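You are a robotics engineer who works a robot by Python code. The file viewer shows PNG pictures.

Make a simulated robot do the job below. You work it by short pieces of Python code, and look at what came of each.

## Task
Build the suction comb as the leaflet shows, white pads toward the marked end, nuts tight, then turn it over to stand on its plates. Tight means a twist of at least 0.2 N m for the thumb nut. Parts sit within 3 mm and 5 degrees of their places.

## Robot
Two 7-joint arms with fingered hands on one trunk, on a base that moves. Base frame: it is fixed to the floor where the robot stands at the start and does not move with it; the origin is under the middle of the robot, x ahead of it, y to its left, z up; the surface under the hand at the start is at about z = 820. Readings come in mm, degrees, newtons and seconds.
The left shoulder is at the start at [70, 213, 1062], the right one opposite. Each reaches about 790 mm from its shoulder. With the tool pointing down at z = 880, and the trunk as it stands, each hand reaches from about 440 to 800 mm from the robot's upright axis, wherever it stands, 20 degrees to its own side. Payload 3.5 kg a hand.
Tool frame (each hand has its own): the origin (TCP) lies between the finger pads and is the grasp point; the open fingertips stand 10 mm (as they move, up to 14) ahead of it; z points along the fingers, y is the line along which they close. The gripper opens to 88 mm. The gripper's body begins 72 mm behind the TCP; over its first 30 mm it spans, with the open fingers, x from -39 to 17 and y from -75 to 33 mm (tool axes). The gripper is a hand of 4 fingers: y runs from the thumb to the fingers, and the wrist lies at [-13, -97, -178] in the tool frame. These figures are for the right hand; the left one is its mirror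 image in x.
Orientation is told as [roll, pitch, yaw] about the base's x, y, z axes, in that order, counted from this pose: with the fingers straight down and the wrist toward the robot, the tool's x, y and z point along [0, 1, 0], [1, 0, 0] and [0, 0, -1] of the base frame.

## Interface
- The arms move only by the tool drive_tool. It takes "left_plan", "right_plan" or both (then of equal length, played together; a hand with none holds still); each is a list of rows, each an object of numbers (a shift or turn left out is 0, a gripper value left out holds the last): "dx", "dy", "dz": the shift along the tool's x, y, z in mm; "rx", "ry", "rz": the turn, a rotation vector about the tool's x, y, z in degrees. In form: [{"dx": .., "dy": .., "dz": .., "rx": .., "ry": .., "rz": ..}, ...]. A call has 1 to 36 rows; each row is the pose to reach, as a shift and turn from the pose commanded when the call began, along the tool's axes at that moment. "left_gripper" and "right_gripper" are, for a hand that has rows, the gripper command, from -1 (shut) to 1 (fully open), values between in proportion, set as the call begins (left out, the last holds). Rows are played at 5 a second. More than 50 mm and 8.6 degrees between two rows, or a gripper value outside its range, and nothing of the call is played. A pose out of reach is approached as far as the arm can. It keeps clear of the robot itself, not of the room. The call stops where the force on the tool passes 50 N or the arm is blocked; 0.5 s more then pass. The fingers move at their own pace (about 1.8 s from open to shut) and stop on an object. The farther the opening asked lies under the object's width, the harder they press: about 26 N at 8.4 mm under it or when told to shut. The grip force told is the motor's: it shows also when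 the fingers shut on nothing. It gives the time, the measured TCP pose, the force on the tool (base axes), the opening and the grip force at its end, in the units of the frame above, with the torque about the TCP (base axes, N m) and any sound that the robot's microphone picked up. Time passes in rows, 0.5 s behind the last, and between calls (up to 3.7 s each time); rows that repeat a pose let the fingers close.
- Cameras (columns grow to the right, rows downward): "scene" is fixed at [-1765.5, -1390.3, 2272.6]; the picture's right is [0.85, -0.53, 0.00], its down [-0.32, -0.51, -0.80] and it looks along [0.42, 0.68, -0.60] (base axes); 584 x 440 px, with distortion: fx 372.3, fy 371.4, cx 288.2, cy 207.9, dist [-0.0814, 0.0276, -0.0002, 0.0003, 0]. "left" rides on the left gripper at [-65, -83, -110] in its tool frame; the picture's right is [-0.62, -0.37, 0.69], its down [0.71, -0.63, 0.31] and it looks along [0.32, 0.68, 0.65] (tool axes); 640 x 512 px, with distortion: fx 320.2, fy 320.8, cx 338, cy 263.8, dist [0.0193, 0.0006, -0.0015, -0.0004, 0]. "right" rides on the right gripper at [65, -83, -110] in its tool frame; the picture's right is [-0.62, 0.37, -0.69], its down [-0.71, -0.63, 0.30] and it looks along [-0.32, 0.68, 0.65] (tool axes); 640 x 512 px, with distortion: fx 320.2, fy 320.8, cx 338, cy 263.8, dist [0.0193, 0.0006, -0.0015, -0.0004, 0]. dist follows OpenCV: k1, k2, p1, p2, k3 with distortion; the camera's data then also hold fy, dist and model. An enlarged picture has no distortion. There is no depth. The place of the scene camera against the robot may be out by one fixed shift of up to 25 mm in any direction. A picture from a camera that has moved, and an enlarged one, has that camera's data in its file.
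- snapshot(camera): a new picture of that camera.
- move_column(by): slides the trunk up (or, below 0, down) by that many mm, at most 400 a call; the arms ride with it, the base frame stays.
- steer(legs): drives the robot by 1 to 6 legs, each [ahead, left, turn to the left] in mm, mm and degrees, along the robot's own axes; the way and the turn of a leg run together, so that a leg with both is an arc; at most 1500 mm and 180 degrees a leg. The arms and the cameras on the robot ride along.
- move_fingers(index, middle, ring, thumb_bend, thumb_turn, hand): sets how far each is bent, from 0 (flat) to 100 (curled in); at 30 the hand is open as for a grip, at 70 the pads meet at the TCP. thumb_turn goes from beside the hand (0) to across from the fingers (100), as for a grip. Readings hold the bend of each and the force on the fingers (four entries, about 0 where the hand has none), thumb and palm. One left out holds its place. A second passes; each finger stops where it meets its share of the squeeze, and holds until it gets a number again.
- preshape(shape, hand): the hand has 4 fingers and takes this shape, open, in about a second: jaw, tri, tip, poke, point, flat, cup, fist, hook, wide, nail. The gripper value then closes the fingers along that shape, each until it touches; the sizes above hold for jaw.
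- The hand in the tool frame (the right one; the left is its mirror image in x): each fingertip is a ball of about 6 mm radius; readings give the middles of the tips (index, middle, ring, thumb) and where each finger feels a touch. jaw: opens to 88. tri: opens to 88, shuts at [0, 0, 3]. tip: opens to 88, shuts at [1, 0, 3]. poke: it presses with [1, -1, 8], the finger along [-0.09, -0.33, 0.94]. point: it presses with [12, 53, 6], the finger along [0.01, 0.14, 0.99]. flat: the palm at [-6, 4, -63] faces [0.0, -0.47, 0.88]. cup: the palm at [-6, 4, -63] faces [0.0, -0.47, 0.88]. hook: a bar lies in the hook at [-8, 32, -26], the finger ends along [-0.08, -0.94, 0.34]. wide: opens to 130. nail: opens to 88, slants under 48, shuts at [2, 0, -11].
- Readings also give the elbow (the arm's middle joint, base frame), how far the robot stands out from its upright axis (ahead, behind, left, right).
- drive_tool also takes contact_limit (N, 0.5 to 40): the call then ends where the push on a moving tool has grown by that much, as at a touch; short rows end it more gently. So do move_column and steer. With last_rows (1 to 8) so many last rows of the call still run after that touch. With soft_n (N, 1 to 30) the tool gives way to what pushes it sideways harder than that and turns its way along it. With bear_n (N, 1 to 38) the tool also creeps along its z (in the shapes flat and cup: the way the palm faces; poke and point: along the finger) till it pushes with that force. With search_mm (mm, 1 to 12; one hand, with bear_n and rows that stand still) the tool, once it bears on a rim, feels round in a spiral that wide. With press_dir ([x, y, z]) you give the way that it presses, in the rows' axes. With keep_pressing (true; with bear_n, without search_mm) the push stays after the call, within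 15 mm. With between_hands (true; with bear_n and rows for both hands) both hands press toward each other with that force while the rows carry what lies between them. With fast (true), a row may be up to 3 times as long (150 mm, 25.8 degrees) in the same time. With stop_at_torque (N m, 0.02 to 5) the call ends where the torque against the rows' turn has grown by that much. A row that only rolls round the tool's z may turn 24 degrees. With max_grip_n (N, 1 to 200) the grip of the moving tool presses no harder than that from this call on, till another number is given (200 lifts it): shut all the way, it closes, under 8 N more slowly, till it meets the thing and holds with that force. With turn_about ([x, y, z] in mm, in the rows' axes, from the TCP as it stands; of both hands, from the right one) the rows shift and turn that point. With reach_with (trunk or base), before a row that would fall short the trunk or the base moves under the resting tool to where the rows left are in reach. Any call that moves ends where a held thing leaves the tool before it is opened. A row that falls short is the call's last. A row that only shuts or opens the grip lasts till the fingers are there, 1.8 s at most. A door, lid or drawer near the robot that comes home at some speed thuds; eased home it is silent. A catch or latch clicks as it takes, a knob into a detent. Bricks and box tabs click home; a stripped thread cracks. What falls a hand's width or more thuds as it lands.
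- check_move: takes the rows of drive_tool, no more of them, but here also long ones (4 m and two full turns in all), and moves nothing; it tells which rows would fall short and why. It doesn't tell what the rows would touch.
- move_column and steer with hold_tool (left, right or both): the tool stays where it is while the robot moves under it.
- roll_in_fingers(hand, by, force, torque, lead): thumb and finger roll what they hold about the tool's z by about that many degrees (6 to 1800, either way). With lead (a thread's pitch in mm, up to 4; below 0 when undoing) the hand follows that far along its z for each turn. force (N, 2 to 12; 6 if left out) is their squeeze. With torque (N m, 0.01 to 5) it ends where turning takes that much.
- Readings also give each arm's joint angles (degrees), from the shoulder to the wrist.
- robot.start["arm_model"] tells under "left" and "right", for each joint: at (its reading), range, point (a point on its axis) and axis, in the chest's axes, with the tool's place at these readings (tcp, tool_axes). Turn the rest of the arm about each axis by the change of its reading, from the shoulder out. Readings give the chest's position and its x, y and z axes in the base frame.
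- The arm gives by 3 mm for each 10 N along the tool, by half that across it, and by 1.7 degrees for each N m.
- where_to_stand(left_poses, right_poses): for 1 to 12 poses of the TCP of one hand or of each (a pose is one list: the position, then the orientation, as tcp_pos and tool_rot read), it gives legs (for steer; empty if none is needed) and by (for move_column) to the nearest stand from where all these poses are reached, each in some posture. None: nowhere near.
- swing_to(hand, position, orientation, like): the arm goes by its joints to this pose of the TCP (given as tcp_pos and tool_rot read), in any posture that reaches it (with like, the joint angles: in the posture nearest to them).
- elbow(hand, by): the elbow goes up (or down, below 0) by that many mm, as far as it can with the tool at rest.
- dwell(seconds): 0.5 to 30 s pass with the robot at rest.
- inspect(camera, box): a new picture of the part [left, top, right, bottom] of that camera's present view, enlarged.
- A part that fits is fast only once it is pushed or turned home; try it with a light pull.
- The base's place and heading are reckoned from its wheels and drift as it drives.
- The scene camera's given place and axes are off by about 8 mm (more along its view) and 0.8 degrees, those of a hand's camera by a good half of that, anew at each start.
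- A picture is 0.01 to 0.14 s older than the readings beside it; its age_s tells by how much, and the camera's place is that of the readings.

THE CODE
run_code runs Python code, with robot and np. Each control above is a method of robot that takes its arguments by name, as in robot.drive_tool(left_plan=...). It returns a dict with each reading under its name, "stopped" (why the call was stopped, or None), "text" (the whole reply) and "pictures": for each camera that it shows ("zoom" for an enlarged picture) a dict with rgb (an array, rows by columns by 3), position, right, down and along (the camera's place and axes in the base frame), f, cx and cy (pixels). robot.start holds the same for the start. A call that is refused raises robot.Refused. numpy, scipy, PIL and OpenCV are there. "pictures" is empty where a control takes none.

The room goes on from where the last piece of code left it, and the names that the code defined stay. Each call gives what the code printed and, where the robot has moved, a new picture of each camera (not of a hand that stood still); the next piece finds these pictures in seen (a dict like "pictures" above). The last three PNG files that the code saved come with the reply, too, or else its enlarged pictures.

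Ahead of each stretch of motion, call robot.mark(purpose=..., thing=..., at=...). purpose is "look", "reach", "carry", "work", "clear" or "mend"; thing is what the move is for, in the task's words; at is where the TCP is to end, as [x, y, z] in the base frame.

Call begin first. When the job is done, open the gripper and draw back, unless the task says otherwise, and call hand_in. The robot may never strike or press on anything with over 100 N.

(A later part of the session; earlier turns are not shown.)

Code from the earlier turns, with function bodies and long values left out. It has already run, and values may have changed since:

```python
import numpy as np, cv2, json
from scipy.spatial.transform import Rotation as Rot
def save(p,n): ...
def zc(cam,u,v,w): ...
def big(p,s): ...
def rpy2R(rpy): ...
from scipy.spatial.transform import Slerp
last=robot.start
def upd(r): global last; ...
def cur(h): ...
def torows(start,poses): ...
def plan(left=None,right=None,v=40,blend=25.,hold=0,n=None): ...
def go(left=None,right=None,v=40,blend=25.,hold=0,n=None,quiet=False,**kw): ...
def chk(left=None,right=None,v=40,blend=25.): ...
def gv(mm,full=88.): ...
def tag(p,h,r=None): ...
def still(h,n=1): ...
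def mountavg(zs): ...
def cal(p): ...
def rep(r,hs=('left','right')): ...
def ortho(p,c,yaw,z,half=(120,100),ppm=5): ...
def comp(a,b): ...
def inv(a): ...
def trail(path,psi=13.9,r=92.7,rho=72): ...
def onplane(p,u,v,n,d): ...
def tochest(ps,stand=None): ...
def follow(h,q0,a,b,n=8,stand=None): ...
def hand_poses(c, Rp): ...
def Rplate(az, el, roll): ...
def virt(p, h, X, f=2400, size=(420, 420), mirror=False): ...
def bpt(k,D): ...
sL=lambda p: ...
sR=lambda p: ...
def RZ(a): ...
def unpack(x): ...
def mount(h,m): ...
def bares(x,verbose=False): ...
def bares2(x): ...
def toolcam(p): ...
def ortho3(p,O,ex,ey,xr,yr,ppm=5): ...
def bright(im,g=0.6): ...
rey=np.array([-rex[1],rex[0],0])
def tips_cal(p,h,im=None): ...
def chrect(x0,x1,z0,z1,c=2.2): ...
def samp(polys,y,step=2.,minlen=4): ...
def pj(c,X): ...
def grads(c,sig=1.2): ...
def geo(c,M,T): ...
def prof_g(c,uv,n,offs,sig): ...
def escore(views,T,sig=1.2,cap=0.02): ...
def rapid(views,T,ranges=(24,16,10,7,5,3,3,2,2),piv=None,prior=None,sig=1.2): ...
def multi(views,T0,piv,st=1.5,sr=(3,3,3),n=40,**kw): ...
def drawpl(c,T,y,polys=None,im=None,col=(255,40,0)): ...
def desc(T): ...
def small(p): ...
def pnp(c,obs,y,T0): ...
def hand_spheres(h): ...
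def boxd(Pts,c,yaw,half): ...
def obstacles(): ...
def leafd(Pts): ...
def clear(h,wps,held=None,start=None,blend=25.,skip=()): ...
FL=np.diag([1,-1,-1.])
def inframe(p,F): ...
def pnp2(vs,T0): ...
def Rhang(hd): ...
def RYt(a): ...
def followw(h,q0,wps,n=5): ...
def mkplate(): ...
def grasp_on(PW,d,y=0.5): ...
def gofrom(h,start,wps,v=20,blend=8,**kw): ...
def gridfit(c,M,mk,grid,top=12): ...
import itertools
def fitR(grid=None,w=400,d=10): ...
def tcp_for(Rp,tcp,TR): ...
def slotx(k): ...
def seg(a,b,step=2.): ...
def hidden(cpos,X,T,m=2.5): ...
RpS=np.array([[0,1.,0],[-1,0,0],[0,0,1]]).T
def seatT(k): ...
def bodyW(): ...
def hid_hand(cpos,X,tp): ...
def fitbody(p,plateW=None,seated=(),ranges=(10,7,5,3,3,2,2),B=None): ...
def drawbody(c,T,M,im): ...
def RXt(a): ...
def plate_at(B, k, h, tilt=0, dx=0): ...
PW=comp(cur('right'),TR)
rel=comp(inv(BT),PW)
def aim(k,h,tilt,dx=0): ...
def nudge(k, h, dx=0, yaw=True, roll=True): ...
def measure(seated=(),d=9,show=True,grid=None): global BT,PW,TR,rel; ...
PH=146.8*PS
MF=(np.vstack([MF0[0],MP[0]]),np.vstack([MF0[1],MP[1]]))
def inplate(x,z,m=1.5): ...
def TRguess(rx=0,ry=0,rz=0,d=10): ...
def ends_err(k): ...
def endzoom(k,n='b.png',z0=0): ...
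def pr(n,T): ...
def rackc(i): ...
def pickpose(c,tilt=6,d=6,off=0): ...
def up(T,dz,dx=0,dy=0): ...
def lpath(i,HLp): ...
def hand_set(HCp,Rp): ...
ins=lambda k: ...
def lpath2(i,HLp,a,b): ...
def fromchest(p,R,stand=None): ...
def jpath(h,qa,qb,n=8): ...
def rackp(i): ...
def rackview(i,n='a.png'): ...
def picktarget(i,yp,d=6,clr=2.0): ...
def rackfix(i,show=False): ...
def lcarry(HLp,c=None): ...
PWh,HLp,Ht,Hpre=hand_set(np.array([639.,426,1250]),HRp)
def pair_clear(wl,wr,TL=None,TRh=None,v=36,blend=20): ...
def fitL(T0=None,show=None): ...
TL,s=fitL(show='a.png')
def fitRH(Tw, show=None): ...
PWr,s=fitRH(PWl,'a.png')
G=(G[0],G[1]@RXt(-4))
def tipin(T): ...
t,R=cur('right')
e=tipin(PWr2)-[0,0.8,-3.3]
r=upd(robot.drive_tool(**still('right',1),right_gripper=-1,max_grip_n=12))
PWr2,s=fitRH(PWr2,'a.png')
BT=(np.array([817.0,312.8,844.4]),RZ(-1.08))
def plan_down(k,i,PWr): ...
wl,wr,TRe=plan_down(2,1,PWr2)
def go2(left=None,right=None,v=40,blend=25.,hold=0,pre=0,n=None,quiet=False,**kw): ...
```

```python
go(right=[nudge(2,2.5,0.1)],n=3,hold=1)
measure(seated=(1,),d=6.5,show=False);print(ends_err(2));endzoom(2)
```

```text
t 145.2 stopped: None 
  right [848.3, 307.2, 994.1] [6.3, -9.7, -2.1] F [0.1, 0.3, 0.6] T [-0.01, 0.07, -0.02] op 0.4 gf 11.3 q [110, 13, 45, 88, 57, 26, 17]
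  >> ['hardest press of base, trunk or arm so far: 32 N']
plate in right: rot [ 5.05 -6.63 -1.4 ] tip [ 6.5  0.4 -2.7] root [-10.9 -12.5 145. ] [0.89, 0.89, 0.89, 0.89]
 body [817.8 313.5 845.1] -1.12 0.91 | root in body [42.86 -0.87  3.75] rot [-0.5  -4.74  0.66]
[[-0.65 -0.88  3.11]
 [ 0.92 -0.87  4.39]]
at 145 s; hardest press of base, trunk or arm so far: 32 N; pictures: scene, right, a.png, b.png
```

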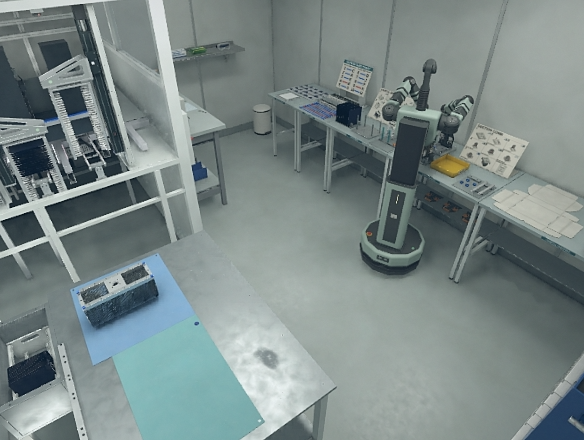

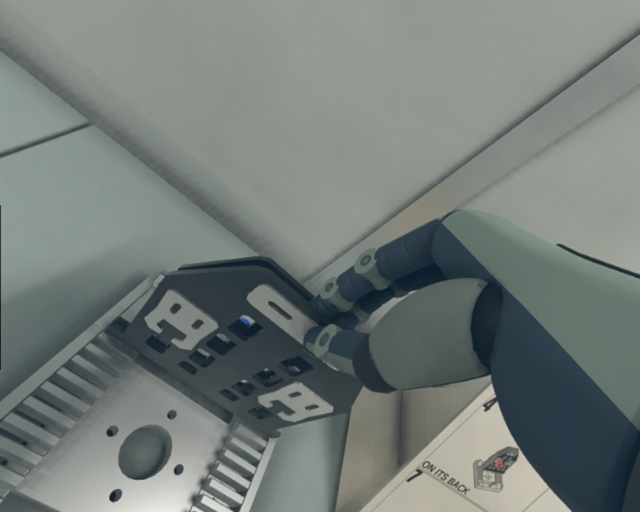

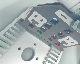

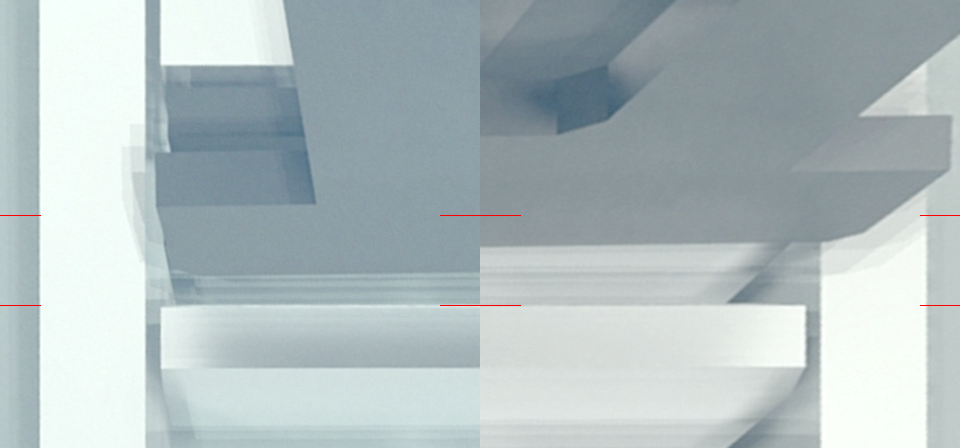

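```python
a=nudge(2,1.6,0.0);b=nudge(2,-2.5,0.0)
go(right=[a,b],n=4,blend=0,hold=0)
measure(seated=(1,),d=6.5,show=False);print(ends_err(2));print(last.get('right_touch'));endzoom(2)
```

```text
t 146.5 stopped: None 
  right [846.2, 306.6, 987.4] [6.8, -9.9, -2.6] F [0.2, -0.6, 0.2] T [0.01, -0.01, -0.01] op 0.0 gf 12.0 q [109, 13, 47, 88, 58, 28, 17]
  >> ['hardest press of base, trunk or arm so far: 32 N']
plate in right: rot [ 5.02 -6.58 -1.59] tip [ 6.4  0.3 -2.7] root [-10.8 -12.4 144.9] [0.84, 0.84, 0.84, 0.84]
 body [816.9 313.2 844.2] -1.1 0.9 | root in body [42.31  0.06 -1.91] rot [ 0.01 -5.01  0.39]
[[-0.89  0.06 -1.92]
 [ 0.06  0.06 -1.89]]
[[7.1, 1.4, 3.0], [-7.1, 0.5, 2.7], None, [0.0, -1.8, 1.5]]
at 146 s; hardest press of base, trunk or arm so far: 32 N; pictures: scene, right, a.png, b.png
```

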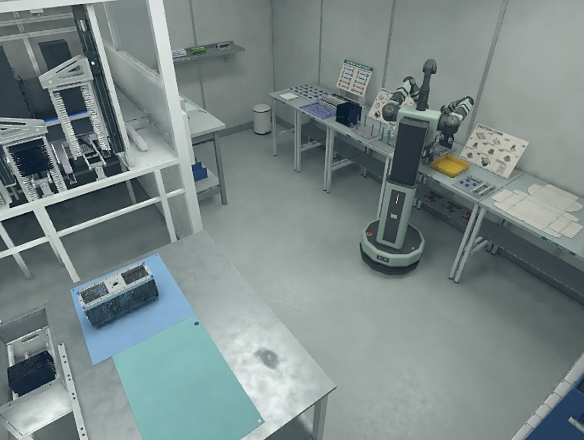

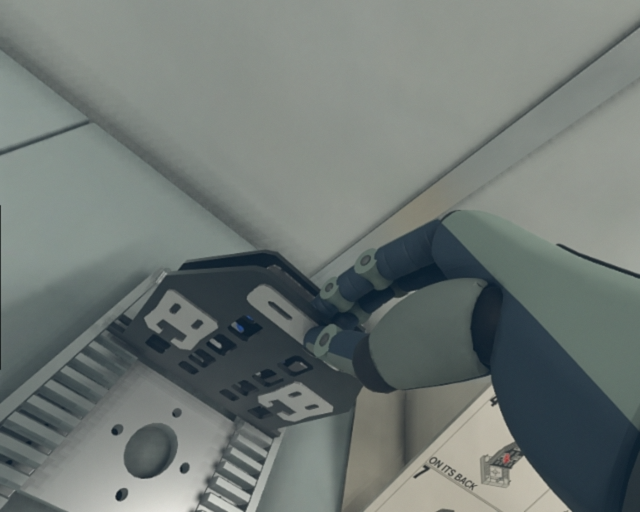

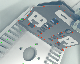

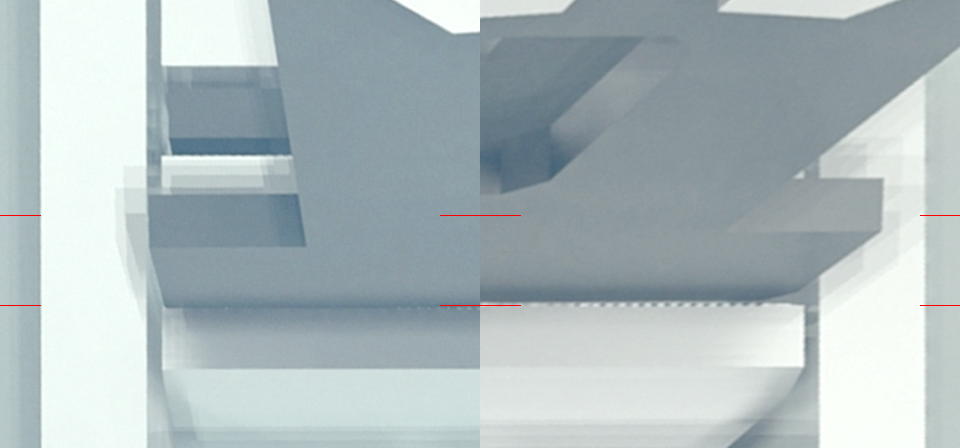

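```python
t,R=cur('right')
go(right=[(t+[5.5,0,-2],R)],n=2,quiet=True)
measure(seated=(1,),d=6.5,show=False);print(ends_err(2));print(last.get('right_touch'))
assert rel[0][2]<-3
t,R=cur('right')
go2(right=[(t+[1,0,2],R)],n=1,pre=1,right_gripper=gv(8))
print(last.get('right_touch'),last['right_finger forces'],last['right_fingertips'])
def fitseat(k,show='a.png'):
    global PW,rel,BT
    p=tag(big(zc('right',235,360,380),2),'right');c=cal(p);c={k_:v for k_,v in c.items() if not k_.startswith('g')}
    B,s2,M,_=fitbody(p,plate_at(bodyW(),k,-8,2),tuple(range(max(1,k-3),k)))
    T,sc=gridfit(c,MF,lambda h,tl:plate_at(B,k,h,tl),list(itertools.product(np.arange(-13,0,1.),np.arange(-2,7,.75))),top=6)
    PW,BT=T,B;rel=comp(inv(B),T);w=Rot.from_matrix(rel[1]@RpS.T).as_rotvec(degrees=True)
    print('seat',k,'dx %.2f y %.2f h %.2f'%(rel[0][0]-slotx(k),rel[0][1],rel[0][2]),'rot',w.round(2),sc[0],round(s2,2),'body',B[0].round(1),round(np.degrees(np.arctan2(B[1][1,0],B[1][0,0])),2))
    if show: save(cv2.resize(drawpl(c,T,1.6),None,fx=.7,fy=.7,interpolation=cv2.INTER_AREA),show)
    return rel[0][2],-w[1]
fitseat(2)
```

```text
plate in right: rot [ 6.95 -6.79 -1.44] tip [ 6.5  0.6 -2.7] root [-11.3 -17.2 144.4] [0.87, 0.87, 0.87, 0.87]
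 body [816.9 313.5 844.9] -1.07 0.92 | root in body [43.47 -0.76 -4.09] rot [-0.25 -3.09  0.3 ]
[[ 0.38 -0.76 -4.41]
 [ 1.1  -0.75 -3.77]]
[[7.4, 1.1, 3.2], [-7.4, 0.6, 2.3], None, [0.2, -1.6, 1.6]]
t 148.7 stopped: None 
  right [852.6, 306.4, 988.2] [6.8, -9.9, -2.6] F [-0.2, -0.3, -0.3] T [-0.05, -0.02, 0.04] op 7.6 gf 0.1 q [108, 13, 46, 87, 57, 27, 16]
  >> ['hardest press of base, trunk or arm so far: 32 N']
None [0.0, 0.2, 0.0, 0.1, 0.0, 0.0] [[7.0, 7.7, 2.1], [-6.5, 8.8, 3.1], [-20.8, -4.2, -54.9], [-0.3, -8.9, 1.4]]
seat 2 dx 0.35 y -0.63 h -9.86 rot [-0.7  -1.67  0.09] 0.82 0.97 body [816.9 312.7 844.4] -1.07
at 149 s; hardest press of base, trunk or arm so far: 32 N; pictures: scene, right, a.png
```

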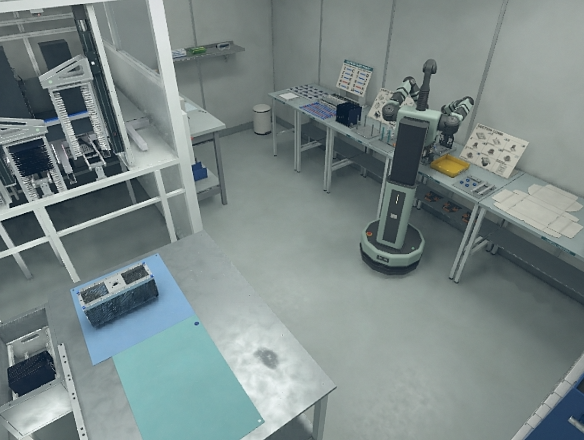

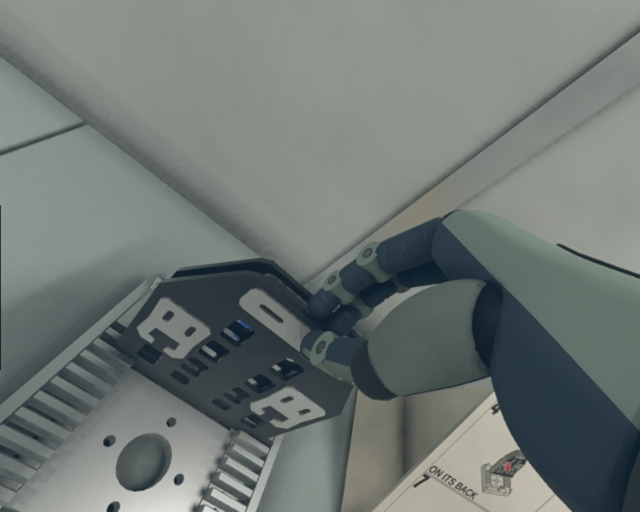

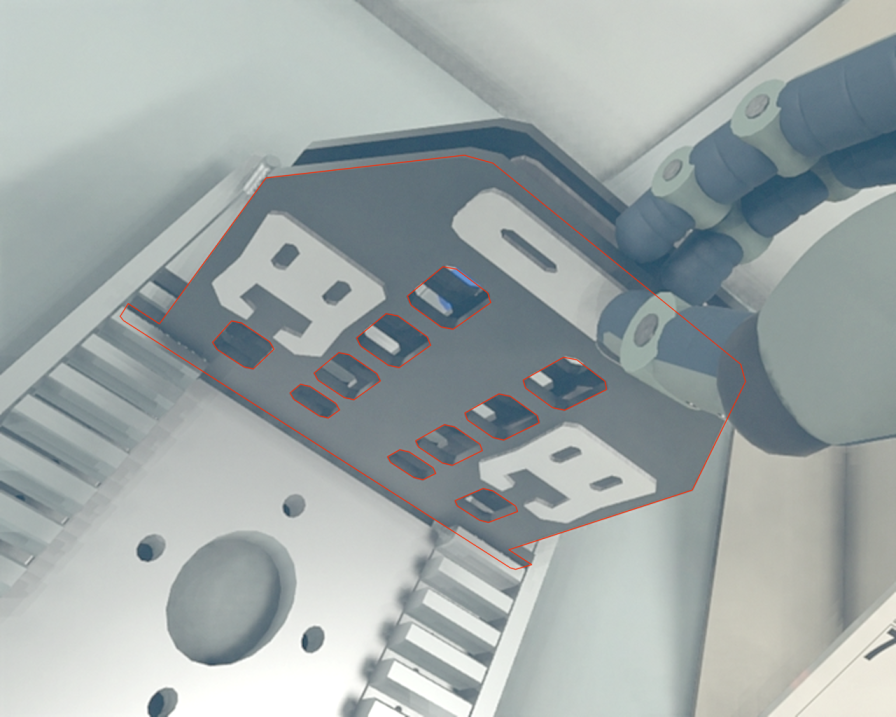

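```python
def presspath(k,extra=3.0):
    t,R=cur('right');f=[t+R@np.array(last['right_fingertips'][j]) for j in(0,1)];fb=np.array([(f[0][0]+f[1][0])/2,(f[0][1]+f[1][1])/2,min(f[0][2],f[1][2])])
    top=PW[0]+PW[1]@[0,0,PH];H=comp(BT,seatT(k));home=H[0]+H[1]@[0,0,PH];o=t-fb;dy=np.array([0,fb[1]-top[1],0])
    A=(np.array([t[0],t[1],max(t[2],top[2]+7.5+o[2])]),R);B=(top+dy+[0,0,7.5]+o,R);C=(top+dy+[0.3,0,5.5]+o,R);D=(home+dy+[0,0,5.5-extra]+o,R)
    return [A,B,C,D]
robot.mark(purpose='work',thing='plate 2',at=[852,306,985])
w=presspath(2);print([(x[0]-cur('right')[0]).round(1) for x in w])
def rows_go(h,poses,**kw):
    r=upd(robot.drive_tool(**{h+'_plan':torows(cur(h),poses)},**kw));rep(r,[h]);return r
mid=lambda a,b,s=.5:(a[0]+(b[0]-a[0])*s,a[1])
rows_go('right',[w[0],w[1],w[2],mid(w[2],w[3],.35),mid(w[2],w[3],.7),w[3]],contact_limit=6)
print(last.get('right_touch'),last['right_finger forces'],last['right_fingertips'])
fitseat(2)
```

```text
[array([0. , 0. , 5.3]), array([-5.6,  0. ,  5.3]), array([-5.3,  0. ,  3.3]), array([-1.6, -1.2, -2.1])]
t 150.7 stopped: stopped in row 6 (right hand): the force on the tool changed by as much as was asked; the commanded pose now lies on the row's line, as far along as the tool got HEARD snap
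  right [849.8, 306.8, 989.1] [7.0, -9.4, -2.6] F [-2.2, 1.0, 2.0] T [-0.03, -0.04, -0.02] op 9.2 gf 0.0 q [109, 14, 46, 87, 57, 27, 16]
  >> ['hardest press of base, trunk or arm so far: 32 N']
[None, [-10.9, 7.9, 8.6], None, None] [0.0, 3.6, 0.0, 0.1, 0.0, 0.0] [[8.0, 9.9, 2.9], [-8.0, 9.0, 2.2], [-21.2, -5.6, -46.5], [-0.6, -9.6, 2.1]]
seat 2 dx 0.34 y -0.21 h -12.62 rot [0.11 0.24 0.14] 0.86 0.98 body [817.4 313.  843.7] -1.03
at 151 s; hardest press of base, trunk or arm so far: 32 N; pictures: scene, right, a.png
```

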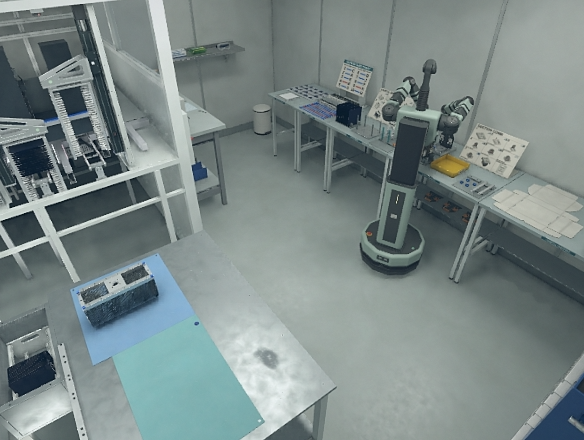

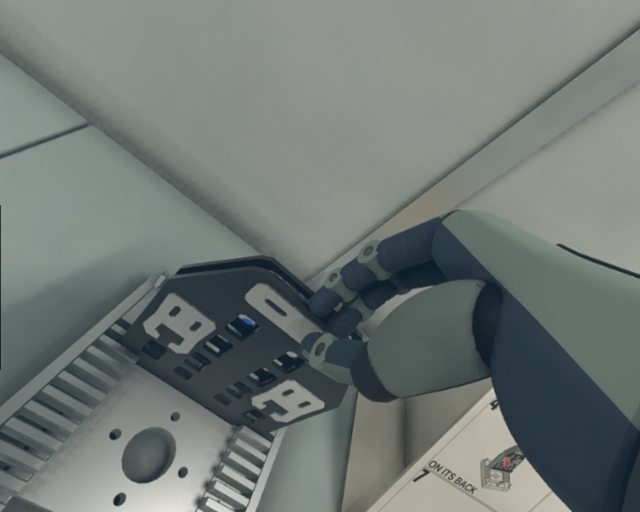

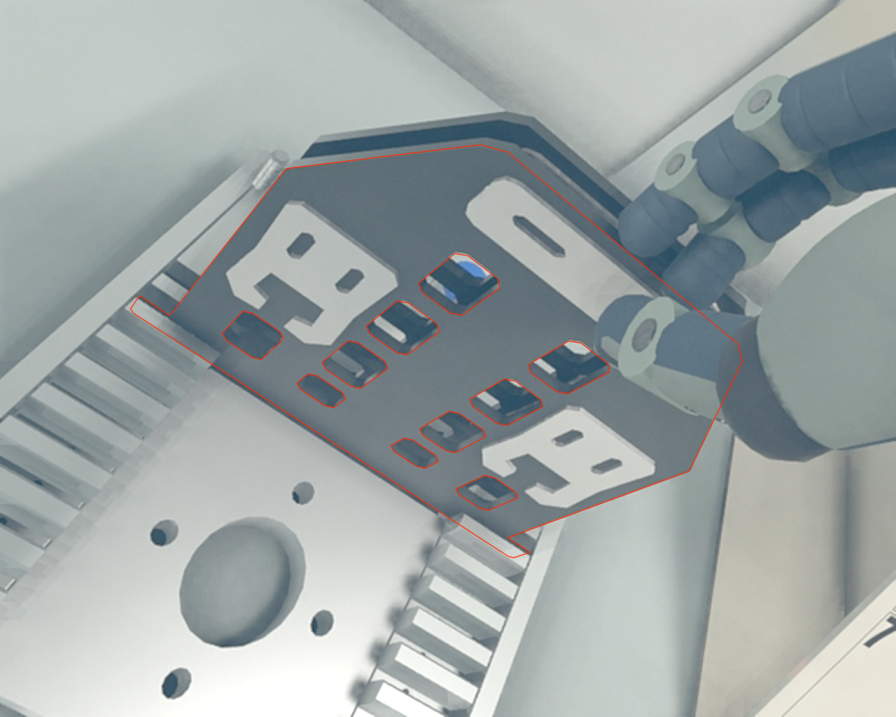

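```python
G0=(G[0].copy(),G[1].copy());Z0=PWr[1][:,2].copy();TLs=TL
def pick_down(i):
    yp=rackfix(i);assert -4.5<yp<2,yp
    tg=picktarget(i,yp,clr=2.3);d=tg[0]-cur('left')[0];assert np.linalg.norm(d[:2])<6 and -32<d[2]<-12,d
    return [up(tg,13),tg]
def check_left():
    f=last['left_finger forces'];print('left forces',f,'op',last['left_opening']);assert f[0]>2.5 and f[1]>2.5 and f[4]>7
def carry_up(k):
    global TL,PWr
    wl=lcarry(HLp);t,R=cur('right');Hp=(G0[0]+Z0*48,G0[1])
    wr=[(t+[-3,0,25],R),(np.array([t[0]*.5+410,320,1120]),rpy2R([36,0,20])),Hp]
    pc=pair_clear(wl,wr,TLs,v=32);print('pair',min(pc));assert min(pc)>12
    robot.mark(purpose='carry',thing='plate %d'%k,at=HLp[0].round().tolist())
    go(left=wl,right=wr,v=32,blend=16,right_gripper=gv(19),quiet=True);check_left()
    TL,s=fitL();assert s>.7
    PWr,s=fitRH(comp(cur('left'),TL),'a.png');assert s>.7
def take(k):
    global PWr
    Gk=grasp_on(PWr,7.3,-1.0);Gk=(Gk[0],Gk[1]@RXt(-4));assert np.linalg.norm(Gk[0]-G0[0])<30
    robot.mark(purpose='reach',thing='plate %d'%k,at=Gk[0].round().tolist())
    go(right=[(Gk[0]+PWr[1][:,2]*18,Gk[1]),Gk],v=16,blend=8,quiet=True)
    PWr,s=fitRH(PWr);assert s>.7;e=tipin(PWr)-[0,0.8,-3.5]
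    if abs(e[2])>1.3 or abs(e[1])>4.5 or abs(e[0])>7:
        t,R=cur('right');go(right=[(t+R@e,R)],n=1,right_gripper=gv(14),quiet=True);PWr,s=fitRH(PWr);e=tipin(PWr)-[0,0.8,-3.5]
        assert abs(e[2])<1.6 and abs(e[1])<4.5
    r=upd(robot.drive_tool(**still('right',1),right_gripper=-1,max_grip_n=12));f=r['right_finger forces'];print('right forces',f,r.get('right_touch'))
    PWr,s=fitRH(PWr,'a.png');assert f[0]>2.5 and f[1]>2.5 and f[4]>7 and tipin(PWr)[2]<-2
NB=2
w=pick_down(1);robot.mark(purpose='reach',thing='plate 3',at=w[-1][0].round().tolist())
go(left=w,n=4,blend=0,contact_limit=4);assert not last['stopped']
r=upd(robot.drive_tool(**still('left',1),left_gripper=-1,max_grip_n=12));check_left()
NR=9;carry_up(3);rep(last)
```

```text
rack plate y -0.88 ratio 1.76
t 152.9 stopped: None 
  left [544.2, 243.8, 975.0] [0.1, 6.1, -86.9] F [-0.3, 0.1, 0.1] T [-0.01, 0.0, -0.01] op 11.3 gf 0.1 q [123, -7, 39, 111, -3, -15, -86]
  >> ['hardest press of base, trunk or arm so far: 32 N']
left forces [3.6, 3.7, 0.0, 0.0, 7.8, 0.0] op 1.8
pair 28
left forces [5.3, 5.7, 0.0, 0.1, 11.2, 0.0] op 0.2
plate in left: rot [  7.1 -10.4  -1.4] root [-0.3  2.6 -2.2] tip [-27.4 -15.3 143.4] [0.89, 0.89, 0.89, 0.89]
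tip in right tool [  3.9 -18.2  45.8] vs left cam [  4.4 -18.5  46.3] rot [-0.5 -1.3 -3.7] [0.92, 0.92, 0.92, 0.92]
t 159.8 stopped: None 
  left [578.9, 466.8, 1236.6] [100.9, -11.2, -130.4] F [-0.2, -0.1, -1.8] T [0.01, 0.03, 0.0] op 0.2 gf 12.0 q [102, 52, 45, 95, -72, -56, -144]
  right [747.1, 372.1, 1222.2] [92.6, 16.9, 57.3] F [-0.3, 0.4, -0.2] T [0.02, -0.03, 0.04] op 20.4 gf 0.0 q [95, 44, 76, 79, -3, -49, 14]
  >> ['hardest press of base, trunk or arm so far: 32 N']
at 160 s; hardest press of base, trunk or arm so far: 32 N; pictures: scene, right, left, a.png
```

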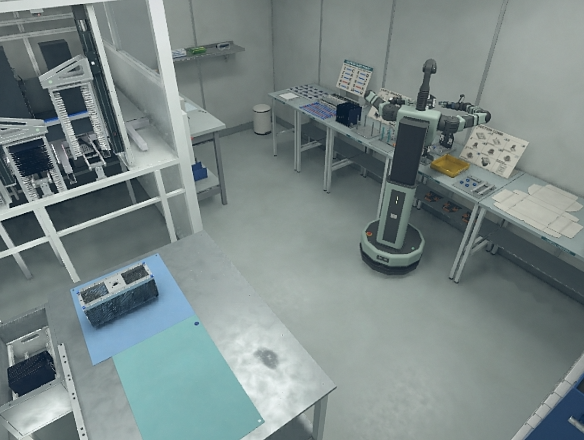

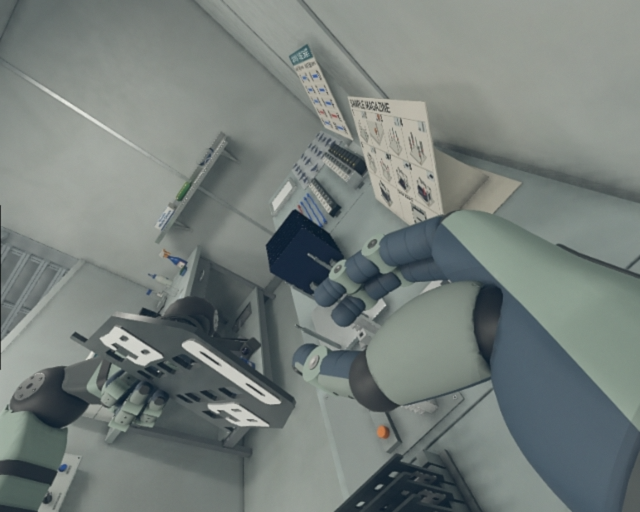

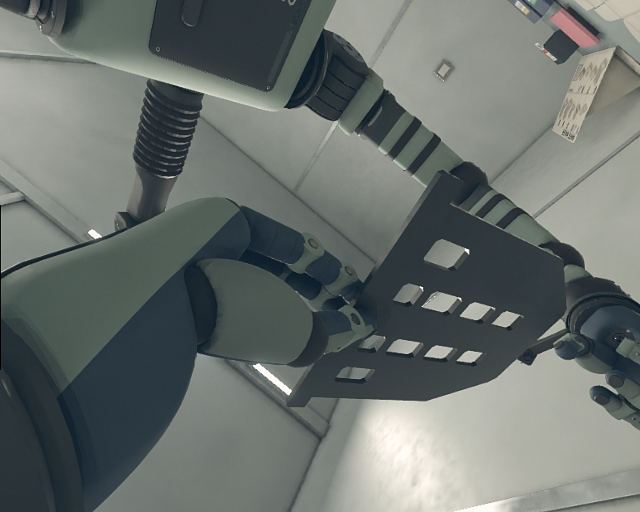

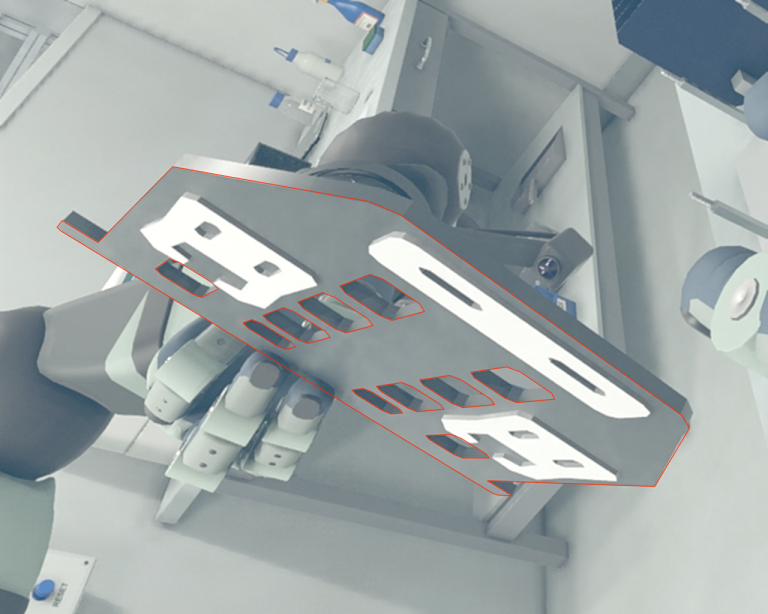

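```python
def plan_down(k,i,PWr):
    tp=tipin(PWr);Tn=comp(inv(cur('right')),PWr);w0=Rot.from_matrix(Tn[1]@FL).as_rotvec(degrees=True)
    Rm=Rot.from_rotvec([5.0,w0[1]-4.5,0],degrees=True).as_matrix()@FL
    TRe=(np.array([tp[0]+.5,0.5,tp[2]+1])-Rm@[0,0,PH],Rm);B=bodyW()
    fin=comp(plate_at(B,k,9,3.5,-1.5),inv(TRe));w1=comp(plate_at(B,k,55,3.5,-26),inv(TRe));t,R=cur('right')
    wr=[(t+PWr[1][:,2]*10,R),w1,fin]
    tl,Rl=cur('left');wl=[(tl-PWr[1][:,2]*28,Rl)]
    if i is not None:
        pk=pickpose(rackp(i)-rey*0.3,off=1.5);c=pk[0]
        wl+=[(np.array([c[0]+10,c[1]+.45*(466-c[1]),1150]),rpy2R([48,-8,-108])),up(pk,62,0,4),up(pk,23)]
    return wl,wr,TRe
def turn_down(k,i):
    wl,wr,TRe=plan_down(k,i,PWr);c=clear('right',wr,TRe,blend=20);pc=pair_clear(wl,wr,None,TRe,v=34);print(c,min(pc[2:]))
    assert min(pc[2:])>15 and c.get(('held','stack'),(9,))[0]>=4 and c.get(('held','rack'),(99,))[0]>20
    tx=robot.check_move(**plan(wl,wr,34,20))['text'];assert 'every row is in reach' in tx,tx
    robot.mark(purpose='carry',thing='plate %d'%k,at=wr[-1][0].round().tolist())
    go2(left=wl,right=wr,v=34,blend=20,pre=1,left_gripper=gv(11))
    s=measure(seated=tuple(range(max(1,k-3),k)),d=6.5,show=False);print(ends_err(k).round(2).tolist());assert min(s)>.7
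take(3);turn_down(3,2)
```

```text
tip in right tool [-0.6  1.4 -2.9] vs left cam [-1.   1.  -3.8] rot [4.2 0.2 0.1] [0.83, 0.83, 0.83, 0.83]
right forces [5.1, 5.6, 0.0, 0.0, 10.6, 0.1] [[6.7, 1.4, 2.9], [-9.4, 0.0, 3.2], None, [-0.4, -2.8, 2.1]]
tip in right tool [-1.4  0.4 -3.6] vs left cam [-0.3  1.5 -3.4] rot [3.8 0.5 3. ] [0.83, 0.83, 0.83, 0.83]
{('held', 'body'): (-19, 1.0, 2), ('held', 'stack'): (7, 1.0, 2), ('held', 'table'): (31, 1.0, 0), ('hand', 'stack'): (17, 1.0, 0)} 39
t 169.6 stopped: None 
  left [544.2, 264.1, 997.5] [0.1, 5.8, -86.9] F [0.3, -0.5, -0.7] T [0.02, -0.01, 0.01] op 10.8 gf 0.0 q [128, -4, 37, 113, -5, -18, -86]
  right [840.0, 313.7, 999.0] [4.2, -8.3, -1.6] F [0.6, -1.0, -0.1] T [0.03, 0.02, -0.02] op 0.1 gf 12.2 q [111, 10, 45, 87, 59, 22, 17]
  >> ['hardest press of base, trunk or arm so far: 32 N']
plate in right: rot [ 7.66 -2.84 -4.43] tip [-1.5  0.8 -2.9] root [ -9.6 -18.7 144.8] [0.86, 0.86, 0.86, 0.86]
 body [816.5 312.2 844.6] -1.07 0.94 | root in body [25.91  2.99  8.08] rot [ 1.02 -0.85  4.26]
[[-12.52, 2.79, 9.29], [-2.12, 3.19, 6.87]]
at 170 s; hardest press of base, trunk or arm so far: 32 N; pictures: scene, right, left, a.png
```

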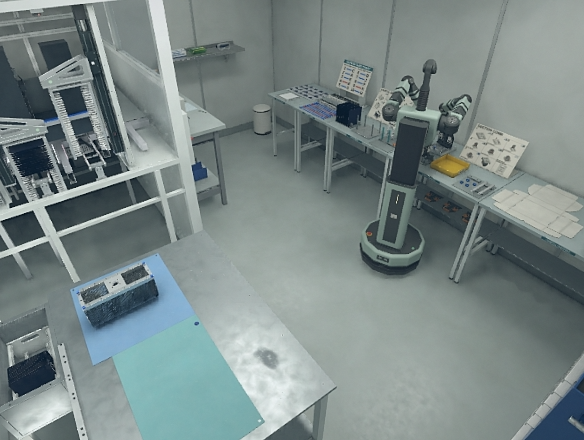

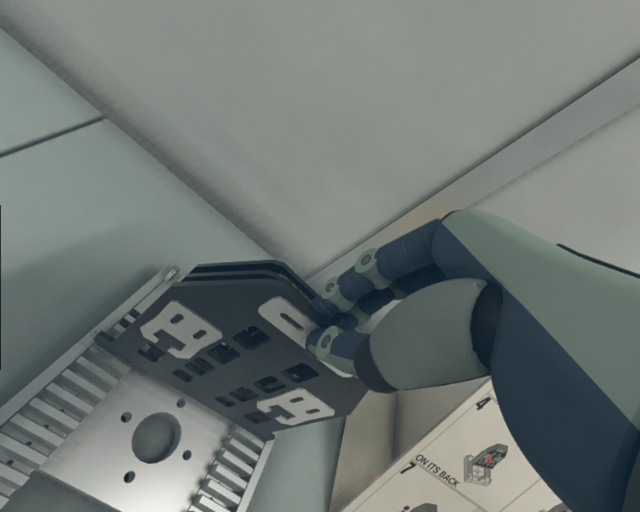

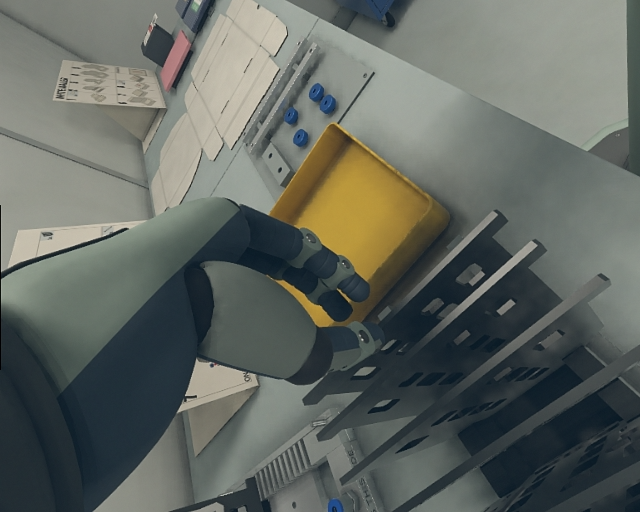

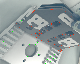

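```python
def tiltnow(): return -Rot.from_matrix(rel[1]@RpS.T).as_rotvec(degrees=True)[1]
def nudge2(k,h,tilt=3.3,dx=0.):
    d=tilt-tiltnow();d=0 if abs(d)<0.7 else d
    T=nudge(k,h,dx+0.4*d);root=BT[0]+BT[1]@[slotx(k)+dx+0.4*d,0,h];dR=BT[1]@RYt(-d)@BT[1].T
    return (root+dR@(T[0]-root),dR@T[1])
def meas(k,show=False):
    s=measure(seated=tuple(range(max(1,k-3),k)),d=6.5,show=show);e=ends_err(k);print('  ends',e.round(2).tolist(),'tilt',round(tiltnow(),2));assert min(s)>.7;return e
def align1(k,i):
    wl=pick_down(i) if i is not None else None
    w=nudge2(k,3.2);ang=np.degrees(Rot.from_matrix(w[1].T@cur('right')[1]).magnitude())
    go(left=wl,right=[w],n=4,blend=0,hold=1,quiet=True);assert not last['stopped']
    print(last['left_finger forces'],last.get('left_touch'));return meas(k)
e=align1(3,2);endzoom(3)
```

```text
rack plate y -0.75 ratio 1.49
[0.0, 0.0, 0.0, 0.0, 0.1, 0.0] None
plate in right: rot [ 7.64 -2.77 -1.62] tip [-1.6  0.7 -3.1] root [ -9.  -19.  144.6] [0.88, 0.88, 0.88, 0.88]
 body [817.4 311.7 846.1] -1.06 0.95 | root in body [33.16  0.78  2.73] rot [ 0.26 -3.01 -2.56]
  ends [[3.05, 0.7, 3.13], [-3.19, 0.85, 2.34]] tilt 3.01
at 171 s; hardest press of base, trunk or arm so far: 32 N; pictures: scene, right, left, a.png, b.png
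```

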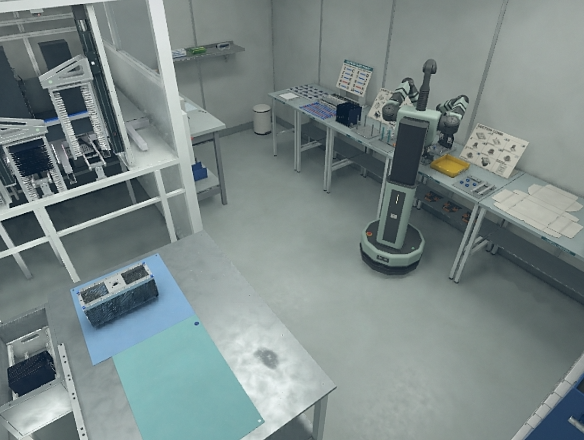

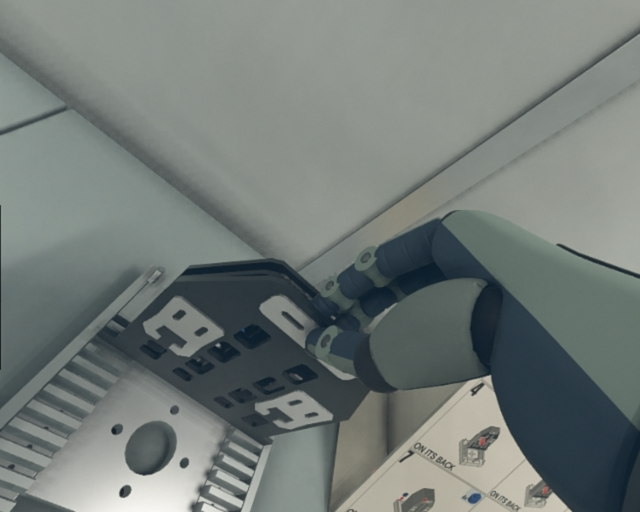

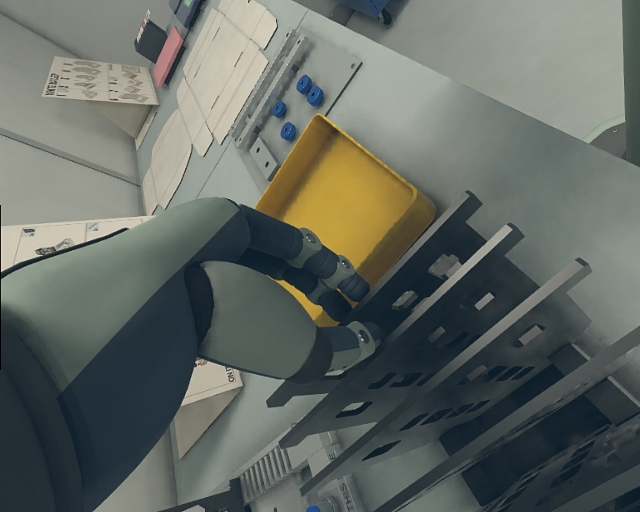

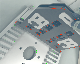

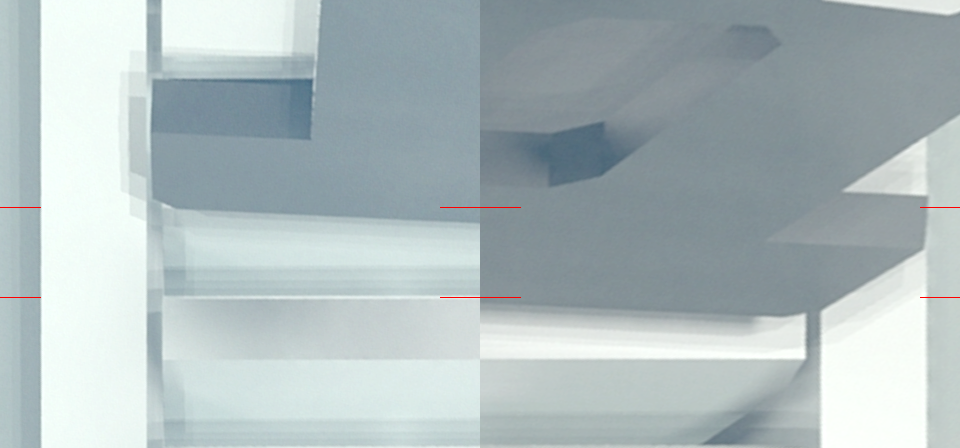

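```python
def lclose_kw(n): return dict(**still('left',n),left_gripper=-1,max_grip_n=12)
def rmove(poses,close_left=False,**kw):
    pl={'right_plan':torows(cur('right'),poses)}
    if close_left: pl.update(lclose_kw(len(poses)))
    r=upd(robot.drive_tool(**pl,**kw))
    if r['stopped'] or 'heard' in r: rep(r,['right'])
    return r
def lerp(a,b,s): return (a[0]+(b[0]-a[0])*s,Slerp([0,1],Rot.from_matrix([a[1],b[1]]))(s).as_matrix())
def enter(k,e,close_left):
    for it in range(3):
        if np.abs(e[:,0]).max()<1.35 and abs(e[:,1].mean())<2.5: break
        w=nudge(k,max(1.8,min(rel[0][2]-.6,2.6)));rmove([lerp(cur('right'),w,.6),w,w],close_left);close_left=False;e=meas(k)
    else: raise RuntimeError('not aligned')
    a=nudge(k,min(1.5,rel[0][2]),0.05);b=nudge(k,-3.0,0.05)
    rmove([lerp(cur('right'),a,.7),a,lerp(a,b,.4),lerp(a,b,.75),b],close_left);e=meas(k)
    print(last['right_wrist_force'],last.get('right_touch'));return e
e=enter(3,e,True);check_left();endzoom(3)
```

```text
plate in right: rot [ 7.5  -2.98 -1.6 ] tip [-1.6  0.7 -3.1] root [ -9.5 -18.6 144.6] [0.88, 0.88, 0.88, 0.88]
 body [816.2 312.7 844.7] -1.01 0.94 | root in body [35.06 -0.41  3.  ] rot [-0.17 -3.28  0.1 ]
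  ends [[1.71, -0.41, 2.79], [1.94, -0.41, 3.22]] tilt 3.28
plate in right: rot [ 6.71 -2.71 -0.72] tip [-0.4  0.5 -3. ] root [ -7.5 -16.8 145.1] [0.89, 0.89, 0.89, 0.89]
 body [816.6 314.4 844.6] -1.09 0.94 | root in body [34.78  0.92  2.31] rot [ 0.24 -4.12 -0.78]
  ends [[2.49, 0.91, 2.63], [0.61, 0.93, 1.99]] tilt 4.12
plate in right: rot [ 6.95 -2.63 -0.61] tip [-0.4  0.6 -2.9] root [ -7.3 -17.4 145. ] [0.89, 0.89, 0.89, 0.89]
 body [816.6 313.1 844.7] -1.07 0.94 | root in body [33.07  1.59  1.  ] rot [ 0.27 -3.86 -0.4 ]
  ends [[0.32, 1.59, 1.34], [-0.65, 1.59, 0.66]] tilt 3.86
Traceback (most recent call last):
  File "code126", line 17, in <module>
    e=enter(3,e,True);check_left();endzoom(3)
  File "code126", line 13, in enter
    else: raise RuntimeError('not aligned')
          ^^^^^^^^^^^^^^^^^^^^^^^^^^^^^^^^^
RuntimeError: not aligned
at 174 s; hardest press of base, trunk or arm so far: 32 N; pictures: scene, right, left, a.png
```

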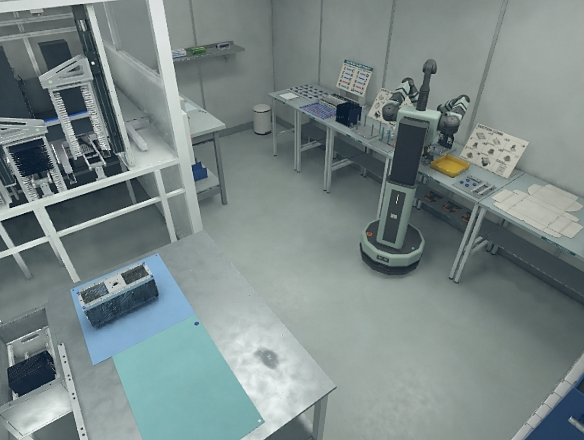

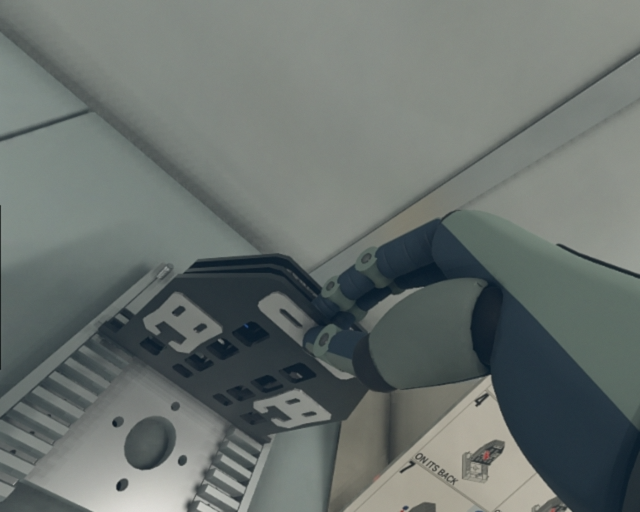

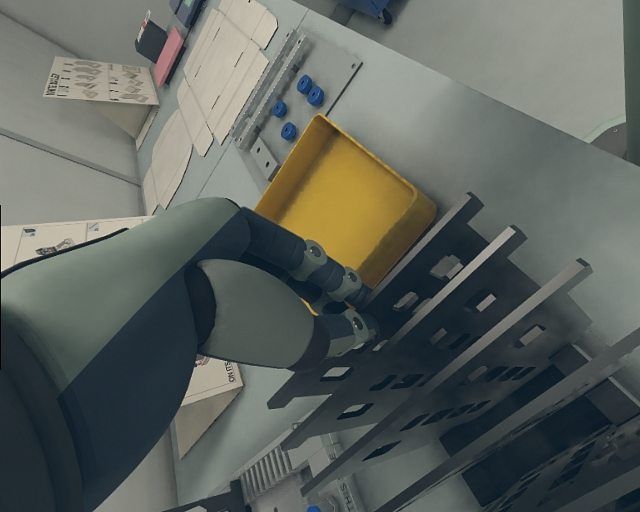

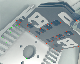

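```python
def enter(k,e,close_left):
    for it in range(5):
        if np.abs(e[:,0]).max()<1.35 and abs(e[:,1].mean())<2.5: break
        assert it<4 and e[:,2].min()>0.4
        w=nudge(k,max(1.8,min(rel[0][2]-.6,2.6)));rmove([lerp(cur('right'),w,.6),w],close_left);close_left=False;e=meas(k)
    a=nudge(k,min(1.2,rel[0][2]-.3),0.0);b=nudge(k,-3.2,0.0)
    rmove([a,lerp(a,b,.3),lerp(a,b,.7),b],close_left);e=meas(k)
    print(last['right_wrist_force'],last.get('right_touch'));return e
e=enter(3,ends_err(3),False);check_left();endzoom(3)
```

```text
plate in right: rot [ 7.   -3.99  0.19] tip [ 0.   0.5 -2.9] root [-10.3 -17.7 144.8] [0.89, 0.89, 0.89, 0.89]
 body [818.1 313.8 844.1] -1.11 0.95 | root in body [32.98 -3.94 -2.  ] rot [-1.22 -4.12 -0.83]
  ends [[0.81, -3.97, -3.44], [-1.31, -3.92, -0.55]] tilt 4.12
[0.4, -0.5, -0.8] [[7.5, 0.9, 3.2], [-6.0, 1.2, 3.2], None, [0.2, -1.9, 3.1]]
left forces [6.3, 6.0, 0.0, 0.0, 12.1, 0.0] op 0.0
at 175 s; hardest press of base, trunk or arm so far: 32 N; pictures: scene, right, a.png, b.png
```

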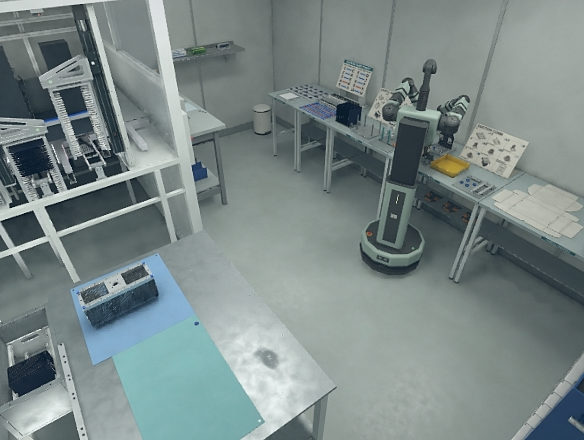

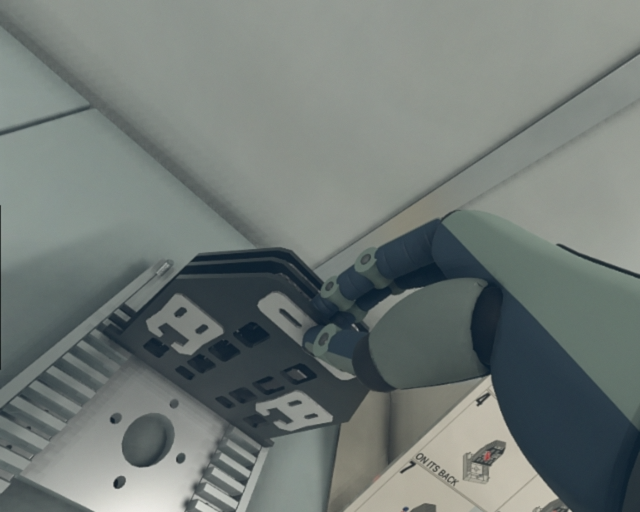

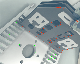

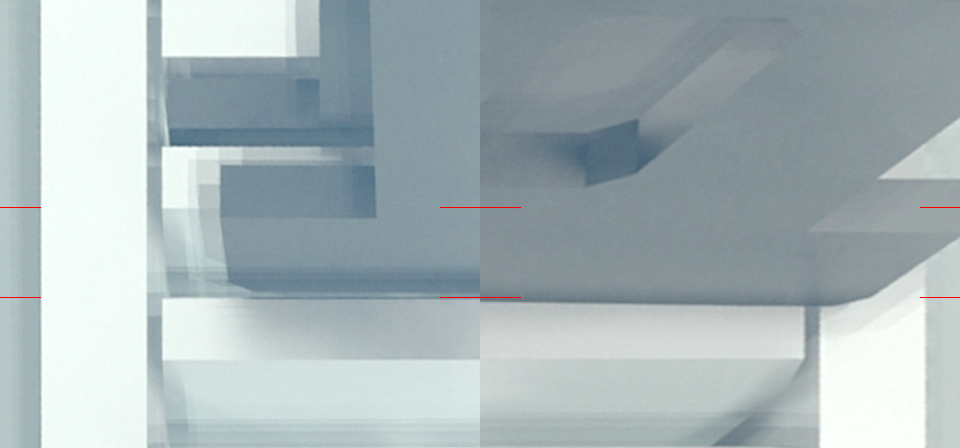

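```python
robot.mark(purpose='mend',thing='plate 3',at=cur('right')[0].round().tolist())
t,R=cur('right');w=nudge(3,0.4,0.2,roll=False)
rmove([(t+[0,0,2.6],R),lerp((t+[0,0,2.6],R),w,.6),w]);e=meas(3);endzoom(3)
```

```text
plate in right: rot [ 7.14 -4.49  5.97] tip [-0.1  0.6 -2.5] root [-10.7 -18.5 145.1] [0.89, 0.89, 0.89, 0.89]
 body [817.1 313.4 844.5] -0.98 0.96 | root in body [32.33 -0.31  1.55] rot [-1.01 -3.73 -5.73]
  ends [[6.12, -0.67, 0.55], [-7.93, 0.05, 2.55]] tilt 3.73
at 176 s; hardest press of base, trunk or arm so far: 32 N; pictures: scene, right, a.png, b.png
```

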